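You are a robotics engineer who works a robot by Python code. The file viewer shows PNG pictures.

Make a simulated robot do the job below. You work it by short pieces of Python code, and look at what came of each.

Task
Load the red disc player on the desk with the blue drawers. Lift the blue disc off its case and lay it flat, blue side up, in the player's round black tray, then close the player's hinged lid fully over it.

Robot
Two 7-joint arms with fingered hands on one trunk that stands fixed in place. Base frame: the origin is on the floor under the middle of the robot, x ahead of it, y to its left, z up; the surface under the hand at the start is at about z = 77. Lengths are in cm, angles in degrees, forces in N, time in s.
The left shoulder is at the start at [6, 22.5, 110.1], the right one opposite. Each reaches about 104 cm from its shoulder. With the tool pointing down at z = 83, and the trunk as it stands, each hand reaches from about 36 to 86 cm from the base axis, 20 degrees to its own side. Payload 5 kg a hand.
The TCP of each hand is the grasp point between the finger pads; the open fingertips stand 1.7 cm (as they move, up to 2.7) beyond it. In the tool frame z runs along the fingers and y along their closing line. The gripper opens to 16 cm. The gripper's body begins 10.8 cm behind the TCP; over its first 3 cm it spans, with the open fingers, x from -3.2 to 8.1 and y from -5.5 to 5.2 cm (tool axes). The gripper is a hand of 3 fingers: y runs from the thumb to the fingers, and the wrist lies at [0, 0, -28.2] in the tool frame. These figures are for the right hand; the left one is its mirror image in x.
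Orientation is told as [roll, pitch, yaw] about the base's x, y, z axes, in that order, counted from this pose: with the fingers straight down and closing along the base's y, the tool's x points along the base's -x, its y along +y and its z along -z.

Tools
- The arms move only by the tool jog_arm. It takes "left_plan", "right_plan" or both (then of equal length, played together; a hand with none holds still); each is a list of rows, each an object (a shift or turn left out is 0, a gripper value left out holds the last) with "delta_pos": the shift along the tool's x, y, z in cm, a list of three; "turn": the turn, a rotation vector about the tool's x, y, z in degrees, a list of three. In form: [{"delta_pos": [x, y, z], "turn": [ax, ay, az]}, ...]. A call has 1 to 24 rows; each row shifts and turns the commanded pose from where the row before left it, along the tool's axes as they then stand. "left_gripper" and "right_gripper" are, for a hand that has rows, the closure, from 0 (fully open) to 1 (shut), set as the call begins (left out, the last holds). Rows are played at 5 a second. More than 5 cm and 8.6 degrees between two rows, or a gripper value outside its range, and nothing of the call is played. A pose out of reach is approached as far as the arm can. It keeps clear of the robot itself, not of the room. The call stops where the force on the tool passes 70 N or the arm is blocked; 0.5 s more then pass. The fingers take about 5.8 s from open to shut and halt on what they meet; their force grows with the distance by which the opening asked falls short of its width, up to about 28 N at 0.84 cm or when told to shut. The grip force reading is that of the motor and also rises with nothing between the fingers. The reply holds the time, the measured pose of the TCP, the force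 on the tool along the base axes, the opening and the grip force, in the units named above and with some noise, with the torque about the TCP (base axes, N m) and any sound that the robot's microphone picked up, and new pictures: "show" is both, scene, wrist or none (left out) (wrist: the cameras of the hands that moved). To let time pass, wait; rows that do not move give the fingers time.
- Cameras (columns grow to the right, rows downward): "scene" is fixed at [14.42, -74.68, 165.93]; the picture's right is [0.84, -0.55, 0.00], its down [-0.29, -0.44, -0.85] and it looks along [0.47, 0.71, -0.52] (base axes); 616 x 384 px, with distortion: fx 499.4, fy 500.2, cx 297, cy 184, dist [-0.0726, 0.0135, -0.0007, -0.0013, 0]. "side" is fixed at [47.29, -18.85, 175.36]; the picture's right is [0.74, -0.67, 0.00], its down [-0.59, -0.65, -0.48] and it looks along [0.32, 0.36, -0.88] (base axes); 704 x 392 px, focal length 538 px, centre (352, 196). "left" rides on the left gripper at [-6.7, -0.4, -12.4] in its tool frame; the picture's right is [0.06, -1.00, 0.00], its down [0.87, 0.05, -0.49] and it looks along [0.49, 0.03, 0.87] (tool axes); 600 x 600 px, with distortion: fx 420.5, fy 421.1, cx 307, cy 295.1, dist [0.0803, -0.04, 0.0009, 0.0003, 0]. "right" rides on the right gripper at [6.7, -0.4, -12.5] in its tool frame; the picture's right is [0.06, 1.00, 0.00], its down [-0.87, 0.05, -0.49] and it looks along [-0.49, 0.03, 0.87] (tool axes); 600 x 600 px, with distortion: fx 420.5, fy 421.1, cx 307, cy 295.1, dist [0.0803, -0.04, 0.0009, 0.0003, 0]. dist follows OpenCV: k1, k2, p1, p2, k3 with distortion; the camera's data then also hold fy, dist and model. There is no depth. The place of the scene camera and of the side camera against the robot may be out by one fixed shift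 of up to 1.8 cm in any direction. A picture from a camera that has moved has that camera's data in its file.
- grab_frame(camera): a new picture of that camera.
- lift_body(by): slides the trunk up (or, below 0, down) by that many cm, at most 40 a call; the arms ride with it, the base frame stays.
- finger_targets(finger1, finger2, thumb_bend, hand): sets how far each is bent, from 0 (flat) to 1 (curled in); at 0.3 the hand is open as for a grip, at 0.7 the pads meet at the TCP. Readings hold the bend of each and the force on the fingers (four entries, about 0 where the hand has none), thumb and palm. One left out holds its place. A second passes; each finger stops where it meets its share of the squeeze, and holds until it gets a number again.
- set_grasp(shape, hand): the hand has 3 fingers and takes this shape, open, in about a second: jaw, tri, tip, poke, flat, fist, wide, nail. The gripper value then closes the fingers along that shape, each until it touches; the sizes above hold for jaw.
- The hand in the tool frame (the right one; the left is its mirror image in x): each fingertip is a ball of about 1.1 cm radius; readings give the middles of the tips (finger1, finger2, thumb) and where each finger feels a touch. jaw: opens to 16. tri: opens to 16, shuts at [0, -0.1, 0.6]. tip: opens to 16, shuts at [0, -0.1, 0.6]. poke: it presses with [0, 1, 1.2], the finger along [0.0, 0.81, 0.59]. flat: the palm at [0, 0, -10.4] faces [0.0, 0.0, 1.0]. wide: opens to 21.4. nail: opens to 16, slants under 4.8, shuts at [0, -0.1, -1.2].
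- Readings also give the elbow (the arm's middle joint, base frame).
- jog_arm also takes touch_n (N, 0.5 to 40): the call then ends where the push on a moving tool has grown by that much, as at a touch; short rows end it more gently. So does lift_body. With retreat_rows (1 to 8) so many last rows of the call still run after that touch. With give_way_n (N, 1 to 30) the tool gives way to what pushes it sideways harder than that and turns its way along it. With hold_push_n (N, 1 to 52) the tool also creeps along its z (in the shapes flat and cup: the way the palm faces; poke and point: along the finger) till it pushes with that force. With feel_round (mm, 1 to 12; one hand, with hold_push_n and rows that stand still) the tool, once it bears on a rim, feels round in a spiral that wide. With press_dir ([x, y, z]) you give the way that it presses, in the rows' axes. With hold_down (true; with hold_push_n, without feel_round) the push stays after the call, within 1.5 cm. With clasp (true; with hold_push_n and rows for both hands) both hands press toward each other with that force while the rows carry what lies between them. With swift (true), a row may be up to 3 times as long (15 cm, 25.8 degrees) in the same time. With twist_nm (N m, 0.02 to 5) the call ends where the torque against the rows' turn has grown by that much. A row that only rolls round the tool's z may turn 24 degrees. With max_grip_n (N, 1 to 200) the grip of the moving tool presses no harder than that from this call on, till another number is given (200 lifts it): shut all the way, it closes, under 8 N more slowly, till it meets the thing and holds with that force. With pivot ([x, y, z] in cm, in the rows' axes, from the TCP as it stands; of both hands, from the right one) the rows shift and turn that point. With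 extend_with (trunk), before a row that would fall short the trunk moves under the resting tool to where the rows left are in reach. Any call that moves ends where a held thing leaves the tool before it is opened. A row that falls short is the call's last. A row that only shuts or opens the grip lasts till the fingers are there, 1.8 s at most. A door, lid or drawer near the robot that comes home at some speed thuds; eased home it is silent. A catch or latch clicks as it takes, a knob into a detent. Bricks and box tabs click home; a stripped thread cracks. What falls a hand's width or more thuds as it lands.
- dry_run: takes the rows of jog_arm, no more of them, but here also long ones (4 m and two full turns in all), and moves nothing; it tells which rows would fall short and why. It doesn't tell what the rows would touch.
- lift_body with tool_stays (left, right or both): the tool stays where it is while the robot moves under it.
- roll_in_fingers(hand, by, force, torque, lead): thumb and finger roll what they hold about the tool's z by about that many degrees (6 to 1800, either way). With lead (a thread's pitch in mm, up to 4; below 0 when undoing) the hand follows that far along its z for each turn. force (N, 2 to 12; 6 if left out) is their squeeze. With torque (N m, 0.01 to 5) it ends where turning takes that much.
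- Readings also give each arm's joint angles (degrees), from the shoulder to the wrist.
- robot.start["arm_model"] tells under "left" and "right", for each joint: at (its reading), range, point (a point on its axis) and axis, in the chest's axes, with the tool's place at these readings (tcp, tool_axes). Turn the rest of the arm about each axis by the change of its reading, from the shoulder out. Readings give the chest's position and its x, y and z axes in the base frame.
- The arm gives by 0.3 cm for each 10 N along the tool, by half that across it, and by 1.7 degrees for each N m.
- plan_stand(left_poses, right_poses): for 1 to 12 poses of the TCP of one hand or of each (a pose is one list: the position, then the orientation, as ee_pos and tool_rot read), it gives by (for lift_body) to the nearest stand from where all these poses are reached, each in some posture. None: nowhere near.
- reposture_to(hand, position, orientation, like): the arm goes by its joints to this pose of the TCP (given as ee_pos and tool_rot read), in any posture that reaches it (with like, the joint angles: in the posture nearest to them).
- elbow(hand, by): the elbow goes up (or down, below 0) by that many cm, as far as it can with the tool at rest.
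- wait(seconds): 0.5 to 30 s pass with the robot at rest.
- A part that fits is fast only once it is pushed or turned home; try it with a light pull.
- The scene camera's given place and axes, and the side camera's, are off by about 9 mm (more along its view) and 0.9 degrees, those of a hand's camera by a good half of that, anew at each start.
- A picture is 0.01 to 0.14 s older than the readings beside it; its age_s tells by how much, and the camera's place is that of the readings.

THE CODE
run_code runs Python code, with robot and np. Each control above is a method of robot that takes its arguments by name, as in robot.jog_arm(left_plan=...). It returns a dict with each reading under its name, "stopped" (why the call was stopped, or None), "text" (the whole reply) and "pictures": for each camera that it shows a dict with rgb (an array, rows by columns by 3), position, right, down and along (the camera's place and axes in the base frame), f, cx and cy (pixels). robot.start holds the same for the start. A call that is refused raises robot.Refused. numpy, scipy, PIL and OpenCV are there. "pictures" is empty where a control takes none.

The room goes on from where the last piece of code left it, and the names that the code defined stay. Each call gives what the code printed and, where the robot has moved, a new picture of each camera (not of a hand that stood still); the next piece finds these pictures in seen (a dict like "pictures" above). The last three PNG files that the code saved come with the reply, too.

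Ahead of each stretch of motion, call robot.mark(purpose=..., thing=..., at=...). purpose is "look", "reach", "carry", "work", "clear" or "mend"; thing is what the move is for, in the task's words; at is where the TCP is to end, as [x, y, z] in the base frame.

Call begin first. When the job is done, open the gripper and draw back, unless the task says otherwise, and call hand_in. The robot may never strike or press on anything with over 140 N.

Request:
begin()

```text
The code runs in /workdir/runs/start0.
time: 0.0
left_ee_pos: [61.77, 25.75, 117.07]
left_tool_rot: [-0.1, 0.0, 0.0]
left_force: [0.6, 0.3, -1.8]
left_torque: [-0.02, 0.01, 0.01]
left_finger_gap: 16.0
left_grip_force: 0.2
left_shape: jaw
left_bend: [0.3, 0.3, 0.3]
left_finger forces: [0.0, 0.0, 0.0, 0.0, 0.0, 0.0]
left_fingertips: [[-1.45, 9.04, 0.6], [1.45, 9.11, 0.59], [-0.08, -9.18, 0.48]]
left_joint angles: [-11.0, 25.8, -2.7, 71.2, -51.5, 104.4, 67.4]
left_elbow: [26.54, 30.81, 143.83]
right_ee_pos: [55.21, -19.1, 119.55]
right_tool_rot: [0.0, 0.1, 0.0]
right_force: [-1.2, 1.0, 0.1]
right_torque: [-0.02, -0.02, 0.03]
right_finger_gap: 15.99
right_grip_force: 0.0
right_shape: jaw
right_bend: [0.3, 0.3, 0.3]
right_finger forces: [0.1, 0.1, 0.0, 0.0, 0.0, 0.0]
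right_fingertips: [[1.5, 8.96, 0.68], [-1.5, 9.0, 0.68], [0.05, -9.17, 0.48]]
right_joint angles: [-24.4, 18.4, -8.3, 82.4, -48.9, 103.1, -103.7]
right_elbow: [21.31, -29.27, 147.03]
trunk travel left (down, up): [-48.9, 10.1]
chest position: [0.07, -0.04, 110.15]
chest axes: [[1.0, 0.0004, -0.0001], [-0.0004, 1.0, 0.0], [0.0001, 0.0, 1.0]]
at 0 s; pictures: scene, right, left, side
```

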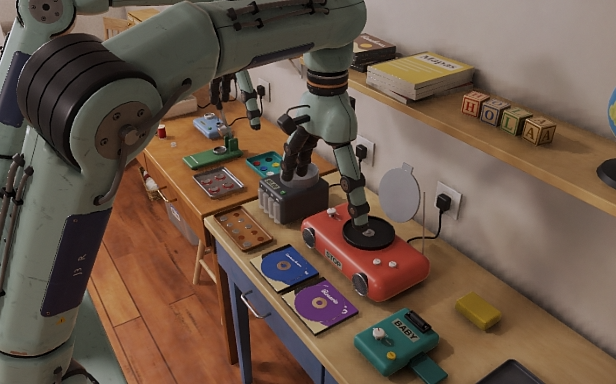

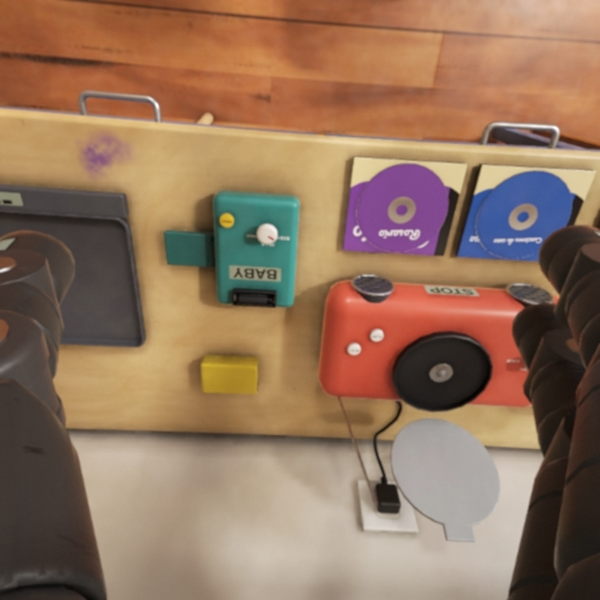

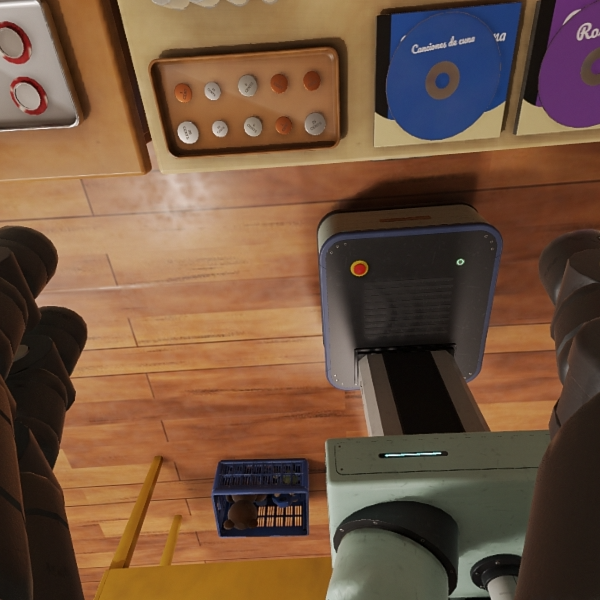

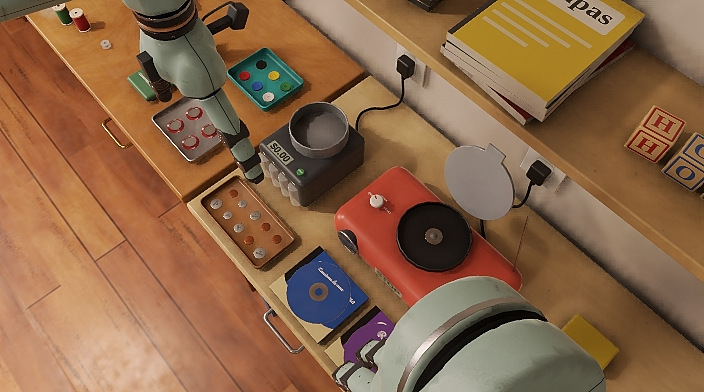

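```python
import cv2, json
from PIL import Image
S=robot.start
print(S.keys())
for k,v in S['pictures'].items():
    print(k,{a:(b if a!='rgb' else b.shape) for a,b in v.items()})
print(S['arm_model'])
def crop(p,x0,y0,x1,y1,s,name):
    im=p['rgb'] if isinstance(p,dict) else p
    c=cv2.resize(im[y0:y1,x0:x1],None,fx=s,fy=s,interpolation=cv2.INTER_CUBIC)
    Image.fromarray(c).save(name)
P=S['pictures']
crop(P['side'],250,120,560,392,4,'a.png')
crop(P['right'],300,130,600,560,3,'b.png')
crop(P['scene'],230,140,480,360,5,'c.png')
```

```text
dict_keys(['stopped', 'text', 'time', 'left_ee_pos', 'left_tool_rot', 'left_force', 'left_torque', 'left_finger_gap', 'left_grip_force', 'left_shape', 'left_bend', 'left_finger forces', 'left_fingertips', 'left_joint angles', 'left_elbow', 'right_ee_pos', 'right_tool_rot', 'right_force', 'right_torque', 'right_finger_gap', 'right_grip_force', 'right_shape', 'right_bend', 'right_finger forces', 'right_fingertips', 'right_joint angles', 'right_elbow', 'trunk travel left (down, up)', 'chest position', 'chest axes', 'pictures', 'arm_model'])
scene {'position': array([ 14.42, -74.68, 165.93]), 'right': array([ 0.8361, -0.5485,  0.    ]), 'down': array([-0.286 , -0.4359, -0.8533]), 'along': array([ 0.4681,  0.7135, -0.5214]), 'f': 499.4, 'cx': 297.0, 'cy': 184.0, 'fy': 500.2, 'dist': array([-0.0726,  0.0135, -0.0007, -0.0013,  0.    ]), 'model': 'radial', 'age_s': 0.028, 'rgb': (384, 616, 3)}
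right {'position': array([ 48.6 , -19.51, 132.13]), 'right': array([-6.210e-02,  9.981e-01, -1.000e-04]), 'down': array([0.8685, 0.0542, 0.4929]), 'along': array([ 0.4919,  0.0306, -0.8701]), 'f': 420.5, 'cx': 307.0, 'cy': 295.1, 'fy': 421.1, 'dist': array([ 0.0803, -0.04  ,  0.0009,  0.0003,  0.    ]), 'model': 'radial', 'age_s': 0.04, 'rgb': (600, 600, 3)}
left {'position': array([ 68.45,  25.31, 129.7 ]), 'right': array([-6.070e-02, -9.981e-01, -4.000e-04]), 'down': array([-0.8695,  0.0527,  0.4911]), 'along': array([-0.4902,  0.0303, -0.8711]), 'f': 420.5, 'cx': 307.0, 'cy': 295.1, 'fy': 421.1, 'dist': array([ 0.0803, -0.04  ,  0.0009,  0.0003,  0.    ]), 'model': 'radial', 'age_s': 0.048, 'rgb': (600, 600, 3)}
side {'position': array([ 47.29, -18.85, 175.36]), 'right': array([ 0.7419, -0.6705,  0.    ]), 'down': array([-0.5883, -0.6509, -0.4798]), 'along': array([ 0.3217,  0.3559, -0.8774]), 'f': 538.5, 'cx': 352.0, 'cy': 196.0, 'age_s': 0.028, 'rgb': (392, 704, 3)}
{'left': {'at': [-10.98, 25.77, -2.75, 71.15, -51.5, 104.42, 67.4], 'range': [[-129.0, 129.0], [-84.0, 118.0], [-147.0, 147.0], [2.0, 147.0], [-164.0, 164.0], [-164.0, 164.0], [-172.0, 172.0]], 'point': [[5.99, 16.62, -16.03], [5.99, 22.48, 0.01], [11.13, 25.26, 10.55], [26.6, 30.72, 33.71], [38.16, 29.91, 36.67], [61.76, 25.66, 35.15], [61.76, 25.66, 28.15]], 'axis': [[-0.0001, 0.3429, 0.9394], [0.1905, 0.9222, -0.3366], [-0.4268, -0.231, -0.8744], [0.1479, 0.936, -0.3194], [-0.9822, 0.1768, 0.0633], [-0.3331, 0.7993, 0.5002], [-0.0001, 0.0, 1.0]], 'slides': [False, False, False, False, False, False, False], 'tcp': [61.76, 25.66, 6.98], 'tool_axes': [[-1.0, -0.0004, -0.0001], [-0.0004, 1.0, 0.0], [0.0001, 0.0, -1.0]]}, 'right': {'at': [-24.36, 18.38, -8.29, 82.39, -48.89, 103.15, -103.67], 'range': [[-129.0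, 129.0], [-84.0, 118.0], [-147.0, 147.0], [2.0, 147.0], [-164.0, 164.0], [-164.0, 164.0], [-172.0, 172.0]], 'point': [[5.99, -16.63, -16.03], [5.99, -22.48, 0.01], [9.45, -24.93, 11.29], [21.09, -29.29, 36.81], [32.41, -26.67, 39.62], [55.11, -19.04, 37.71], [55.11, -19.04, 30.71]], 'axis': [[0.0001, 0.3429, -0.9394], [-0.4126, 0.8557, 0.3123], [0.2872, -0.2032, 0.9361], [-0.2836, 0.9154, 0.2857], [0.9449, 0.3175, -0.0796], [0.2045, 0.8415, -0.5001], [0.0, 0.0, -1.0]], 'slides': [False, False, False, False, False, False, False], 'tcp': [55.11, -19.04, 9.54], 'tool_axes': [[-1.0, -0.0003, 0.0], [-0.0003, 1.0, 0.0], [0.0, 0.0, -1.0]]}}
at 0 s; pictures: a.png, b.png, c.png
```

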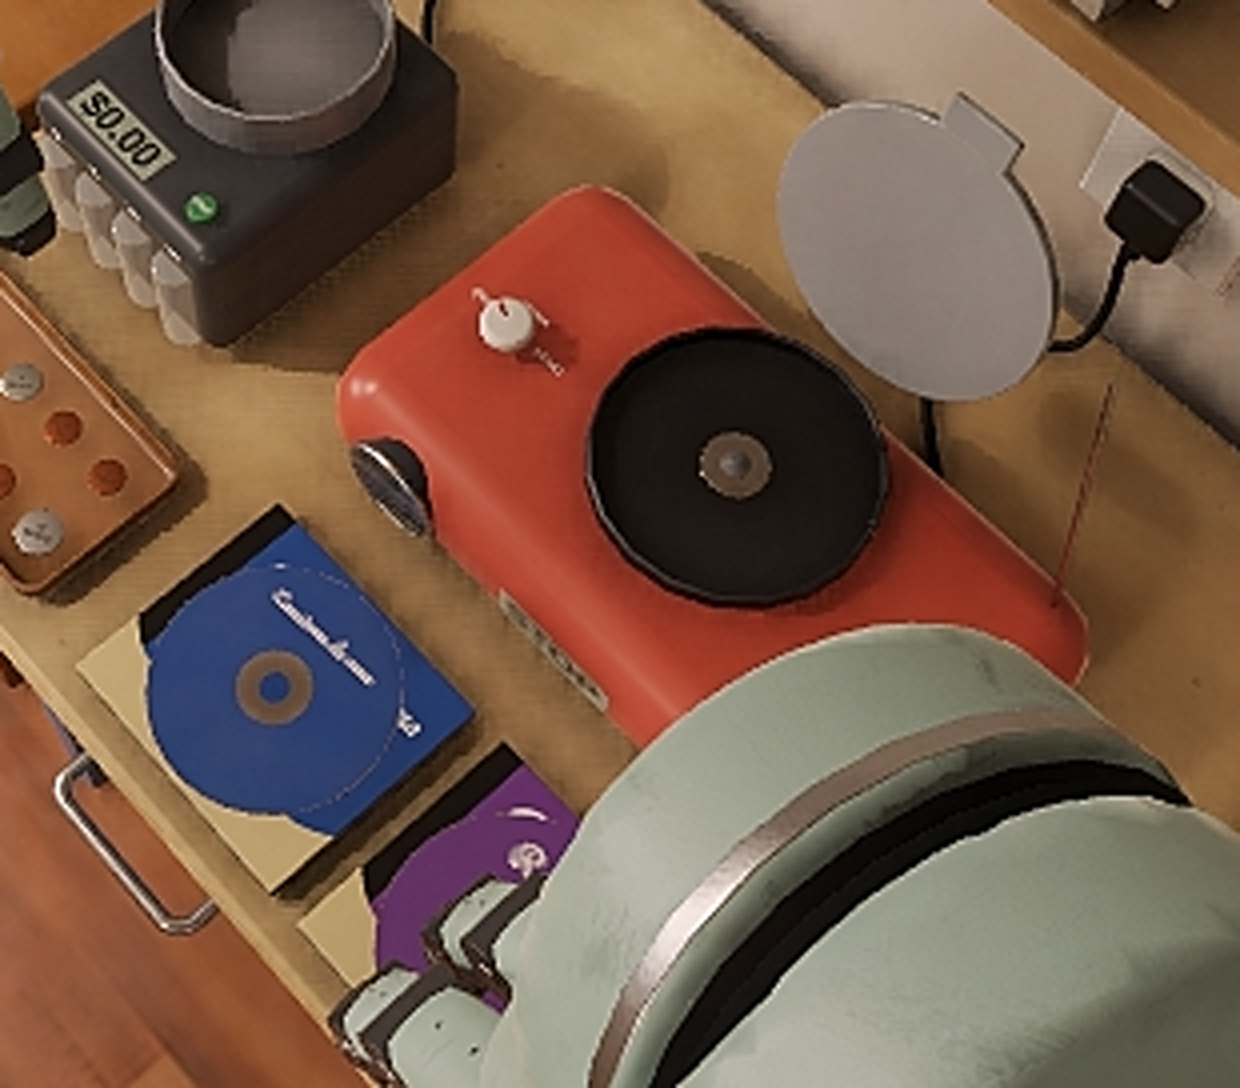

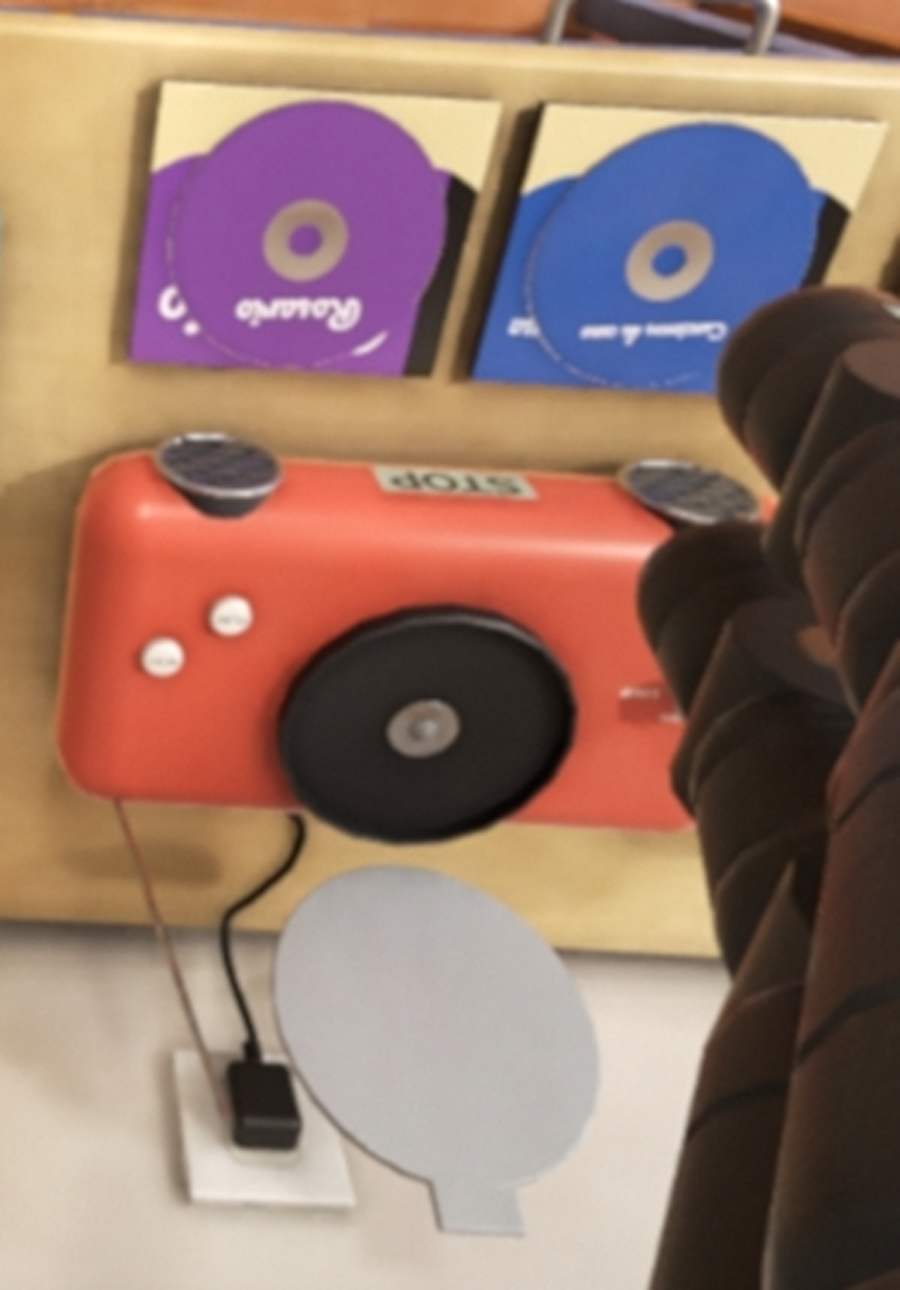

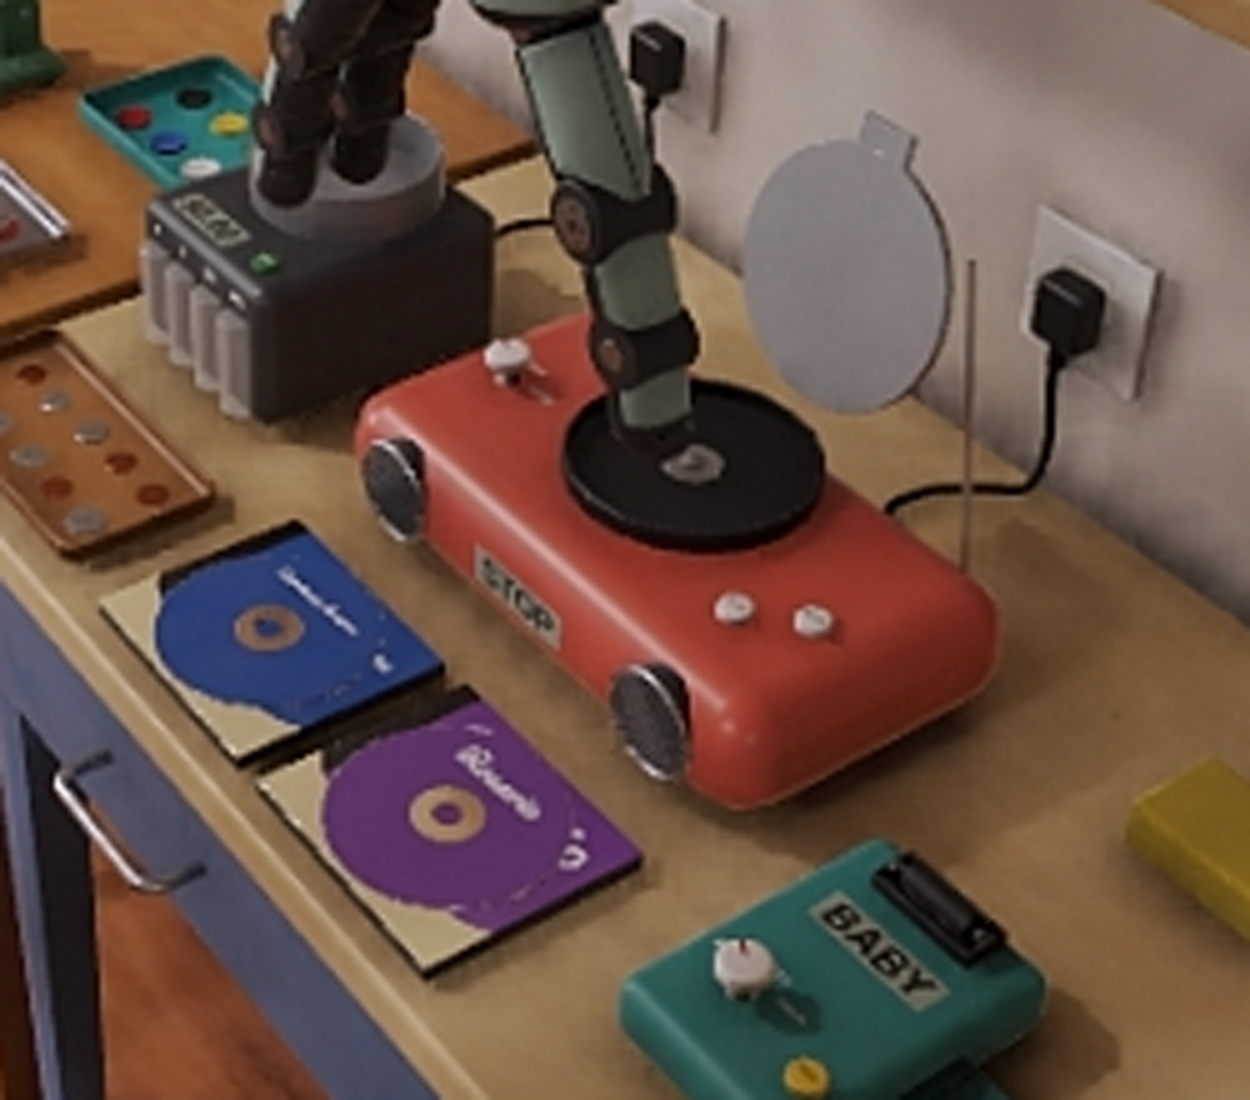

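```python
from scipy.spatial.transform import Rotation as Rot
from scipy.optimize import least_squares
np.set_printoptions(precision=2,suppress=True,linewidth=160)
def K(p): return np.array([[p['f'],0,p['cx']],[0,p.get('fy',p['f']),p['cy']],[0,0,1.]])
def D(p): return np.array(p.get('dist',np.zeros(5)),float)
def Rm(p): return np.array([p['right'],p['down'],p['along']],float)
def ray(p,u,v):
    n=cv2.undistortPoints(np.array([[[u,v]]],float),K(p),D(p))[0,0]
    d=Rm(p).T@np.array([n[0],n[1],1]); return np.array(p['position'],float),d/np.linalg.norm(d)
def onz(p,u,v,z):
    o,d=ray(p,u,v); return o+d*(z-o[2])/d[2]
def proj(p,X):
    X=np.atleast_2d(np.array(X,float)); c=(X-p['position'])@Rm(p).T
    return cv2.projectPoints(c,np.zeros(3),np.zeros(3),K(p),D(p))[0][:,0]
def tri(obs):
    A=np.zeros((3,3));b=np.zeros(3);rs=[ray(*o) for o in obs]
    for o,d in rs:
        M=np.eye(3)-np.outer(d,d);A+=M;b+=M@o
    X=np.linalg.solve(A,b)
    return X,np.array([np.linalg.norm(np.cross(X-o,d)) for o,d in rs])
def uc(x,y,x0,y0,s): return (x0+(x+.5)/s-.5,y0+(y+.5)/s-.5)
sd=lambda x,y:(P['side'],*uc(x,y,250,120,4))
rt=lambda x,y:(P['right'],*uc(x,y,300,130,3))
sc=lambda x,y:(P['scene'],*uc(x,y,230,140,5))
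print('blue',tri([sd(274,687),rt(669,260),sc(268,627),(P['left'],442.5,80.5)]))
print('blue h',tri([rt(669,260),(P['left'],442.5,80.5)]))
print('purple',tri([rt(305,240),sc(447,813)]))
print('hub',tri([sd(735,465),rt(423,728),sc(692,465)]))
print('tab L',tri([sd(960,93),rt(523,1235),sc(870,111)]))
print('tab R',tri([sd(1022,146),rt(440,1230),sc(915,136)]))
print('case near-left',tri([sd(77,665),rt(885,122),sc(99,601),(P['left'],374.5,146.5)]))
print('case near-right',tri([sd(272,892),rt(545,103),sc(240,759),(P['left'],500,137)]))
print('case far-right',tri([sd(474,712),rt(472,380),sc(443,665),(P['left'],520,2)]))
print('antenna top',tri([sd(1113,383),sc(971,260)]))
print('antenna bot',tri([sd(1055,605),sc(964,570)]))
crop(P['left'],350,0,600,170,5,'a.png')
```

```text
blue (array([65.2 , 10.2 , 79.31]), array([1.14, 0.86, 1.45, 1.07]))
blue h (array([65.34, 10.52, 77.28]), array([0.49, 0.49]))
purple (array([64.31, -7.33, 82.8 ]), array([0.32, 0.32]))
hub (array([84.37,  0.4 , 89.02]), array([0.32, 0.78, 0.92]))
tab L (array([ 96.48,   2.52, 104.08]), array([0.25, 1.19, 1.41]))
tab R (array([ 96.3 ,  -0.77, 104.22]), array([0.26, 1.22, 1.46]))
case near-left (array([59.09, 17.18, 79.05]), array([1.07, 0.99, 1.36, 1.01]))
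case near-right (array([59.05,  3.11, 79.01]), array([1.13, 0.69, 1.37, 1.07]))
case far-right (array([71.41,  3.26, 78.82]), array([1.19, 0.69, 1.46, 1.09]))
antenna top (array([ 90.47, -10.28, 105.27]), array([0.66, 0.66]))
antenna bot (array([ 89.89, -13.32,  89.57]), array([0.64, 0.64]))
at 0 s; pictures: a.png
```

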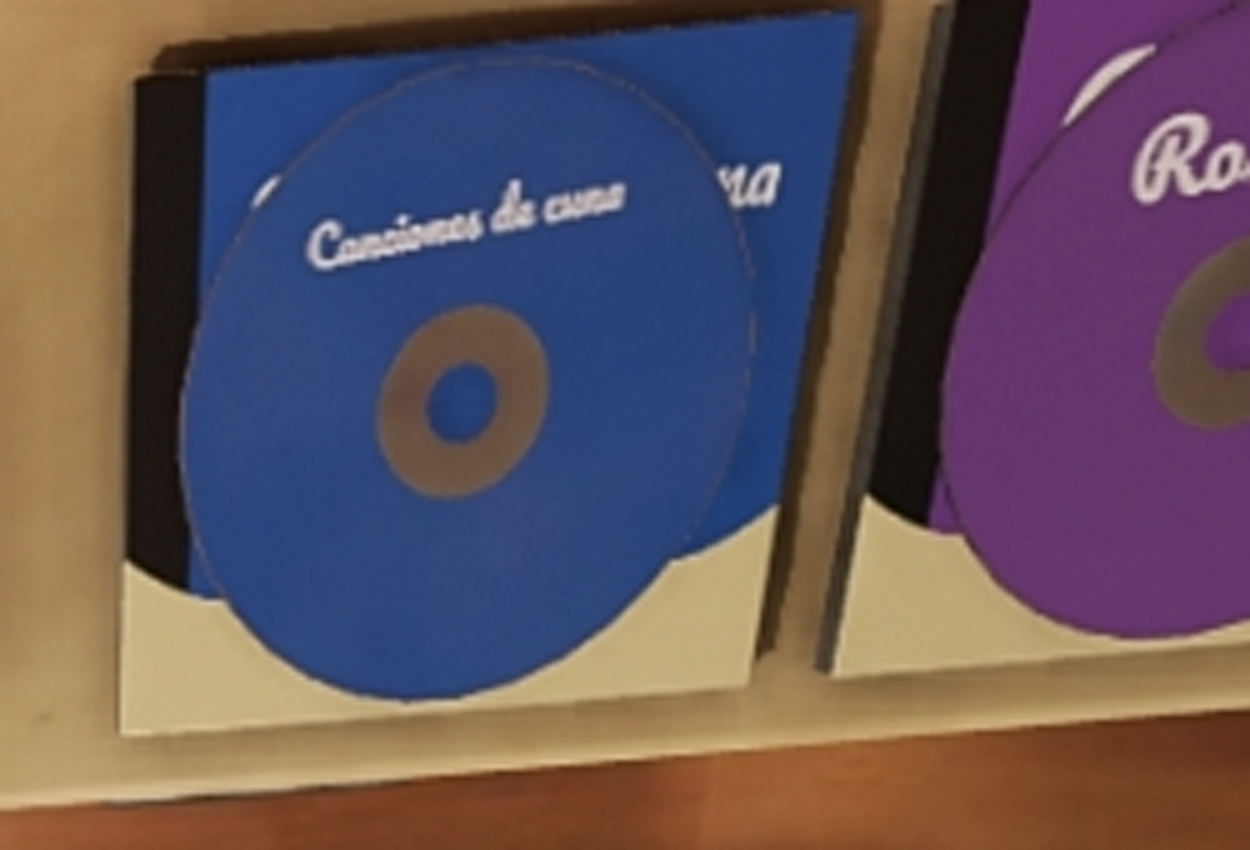

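```python
def avg(cam,n=8):
    fr=[]
    for i in range(n):
        r=robot.grab_frame(camera=cam); p=r['pictures'][cam]; fr.append(p['rgb'].astype(np.float32))
        if i==0: acc={k:[] for k in('position','right','down','along')}
        for k in acc: acc[k].append(np.array(p[k],float))
    q=dict(p); q['rgbf']=np.mean(fr,0); q['rgb']=np.clip(q['rgbf']+.5,0,255).astype(np.uint8)
    for k in acc: q[k]=np.mean(acc[k],0)
    return q
A0={c:avg(c,6) for c in('scene','side','left','right')}
def gam(im,g=0.55): return (255*(im/255.)**g).astype(np.uint8)
crop(gam(A0['side']['rgb']),120,30,290,200,6,'a.png')
crop(gam(A0['scene']['rgb']),200,60,400,250,6,'b.png')
im=np.hstack([A0['left']['rgb'][200:600,0:130],A0['left']['rgb'][200:600,490:600],A0['right']['rgb'][200:600,0:130],A0['right']['rgb'][200:600,490:600]])
crop(gam(im,0.5),0,0,480,400,3,'c.png')
```

```text
at 0 s; pictures: a.png, b.png, c.png
```

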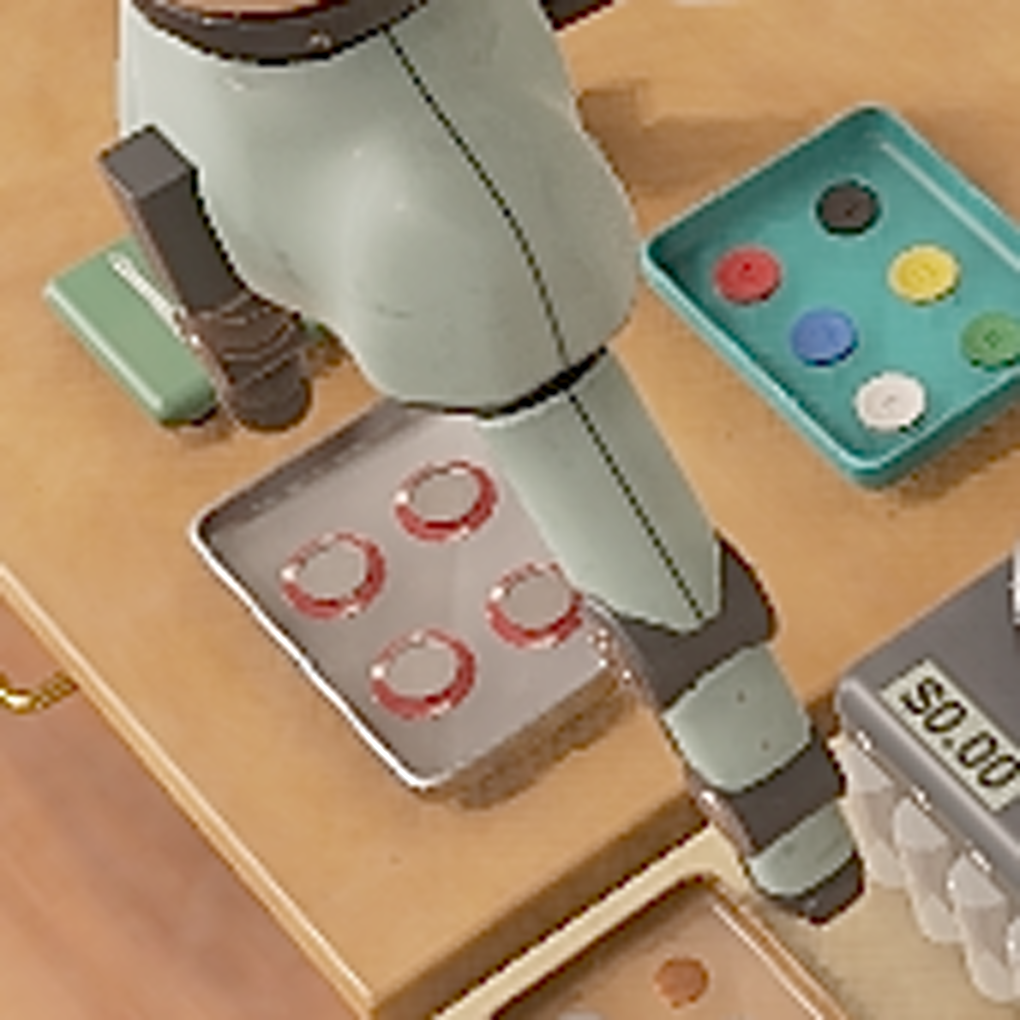

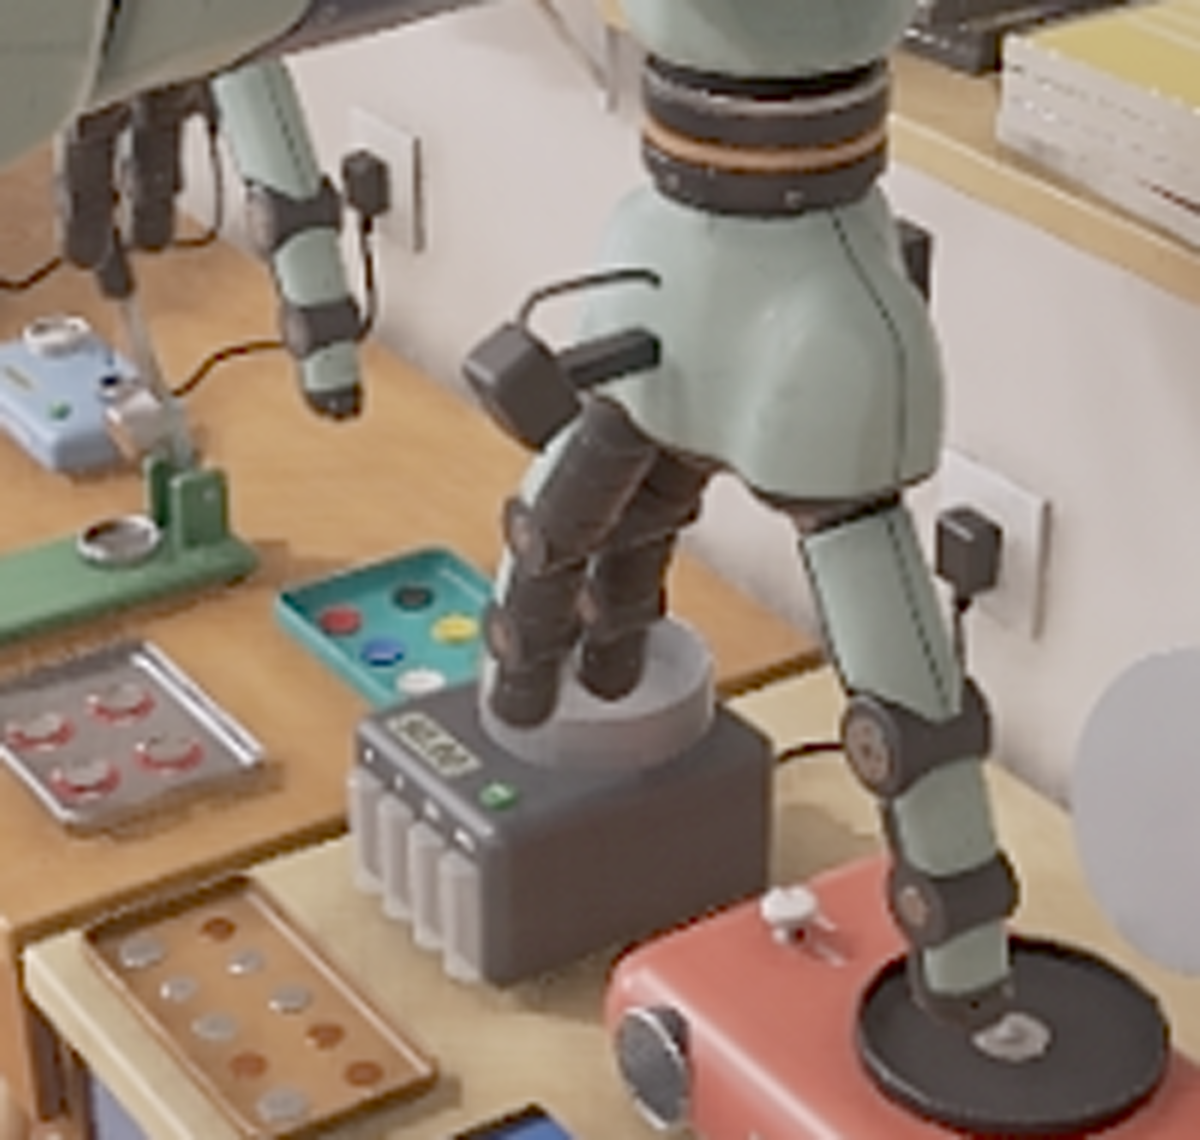

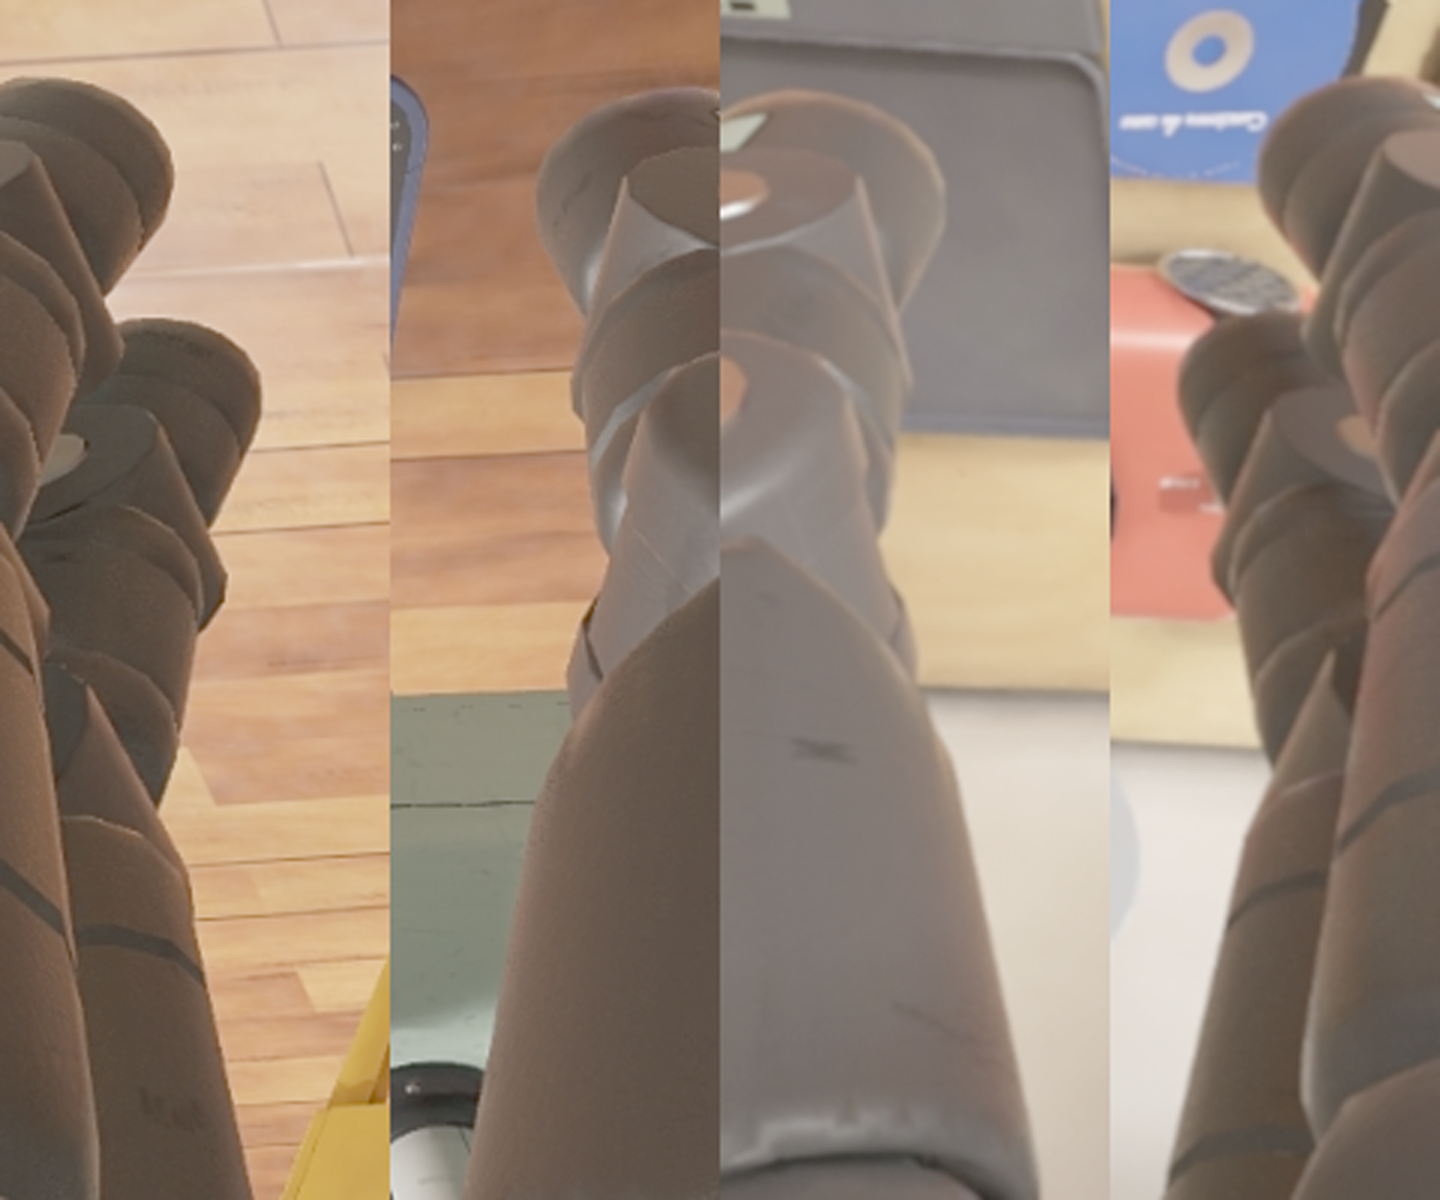

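```python
a=cv2.resize(gam(A0['scene']['rgb'][200:245,340:385]),None,fx=14,fy=14,interpolation=cv2.INTER_CUBIC)
b=cv2.resize(gam(A0['scene']['rgb'][145:190,272:317]),None,fx=14,fy=14,interpolation=cv2.INTER_CUBIC)
c=cv2.resize(gam(A0['side']['rgb'][145:190,230:275]),None,fx=14,fy=14,interpolation=cv2.INTER_CUBIC)
d=cv2.resize(gam(A0['side']['rgb'][329:392,327:390]),None,fx=10,fy=10,interpolation=cv2.INTER_CUBIC)
Image.fromarray(np.vstack([np.hstack([a,b]),np.hstack([c,d])])).save('a.png')
crop(A0['side'],0,0,704,392,2,'b.png')
crop(A0['scene'],150,0,616,384,3,'c.png')
```

```text
at 0 s; pictures: a.png, b.png, c.png
```

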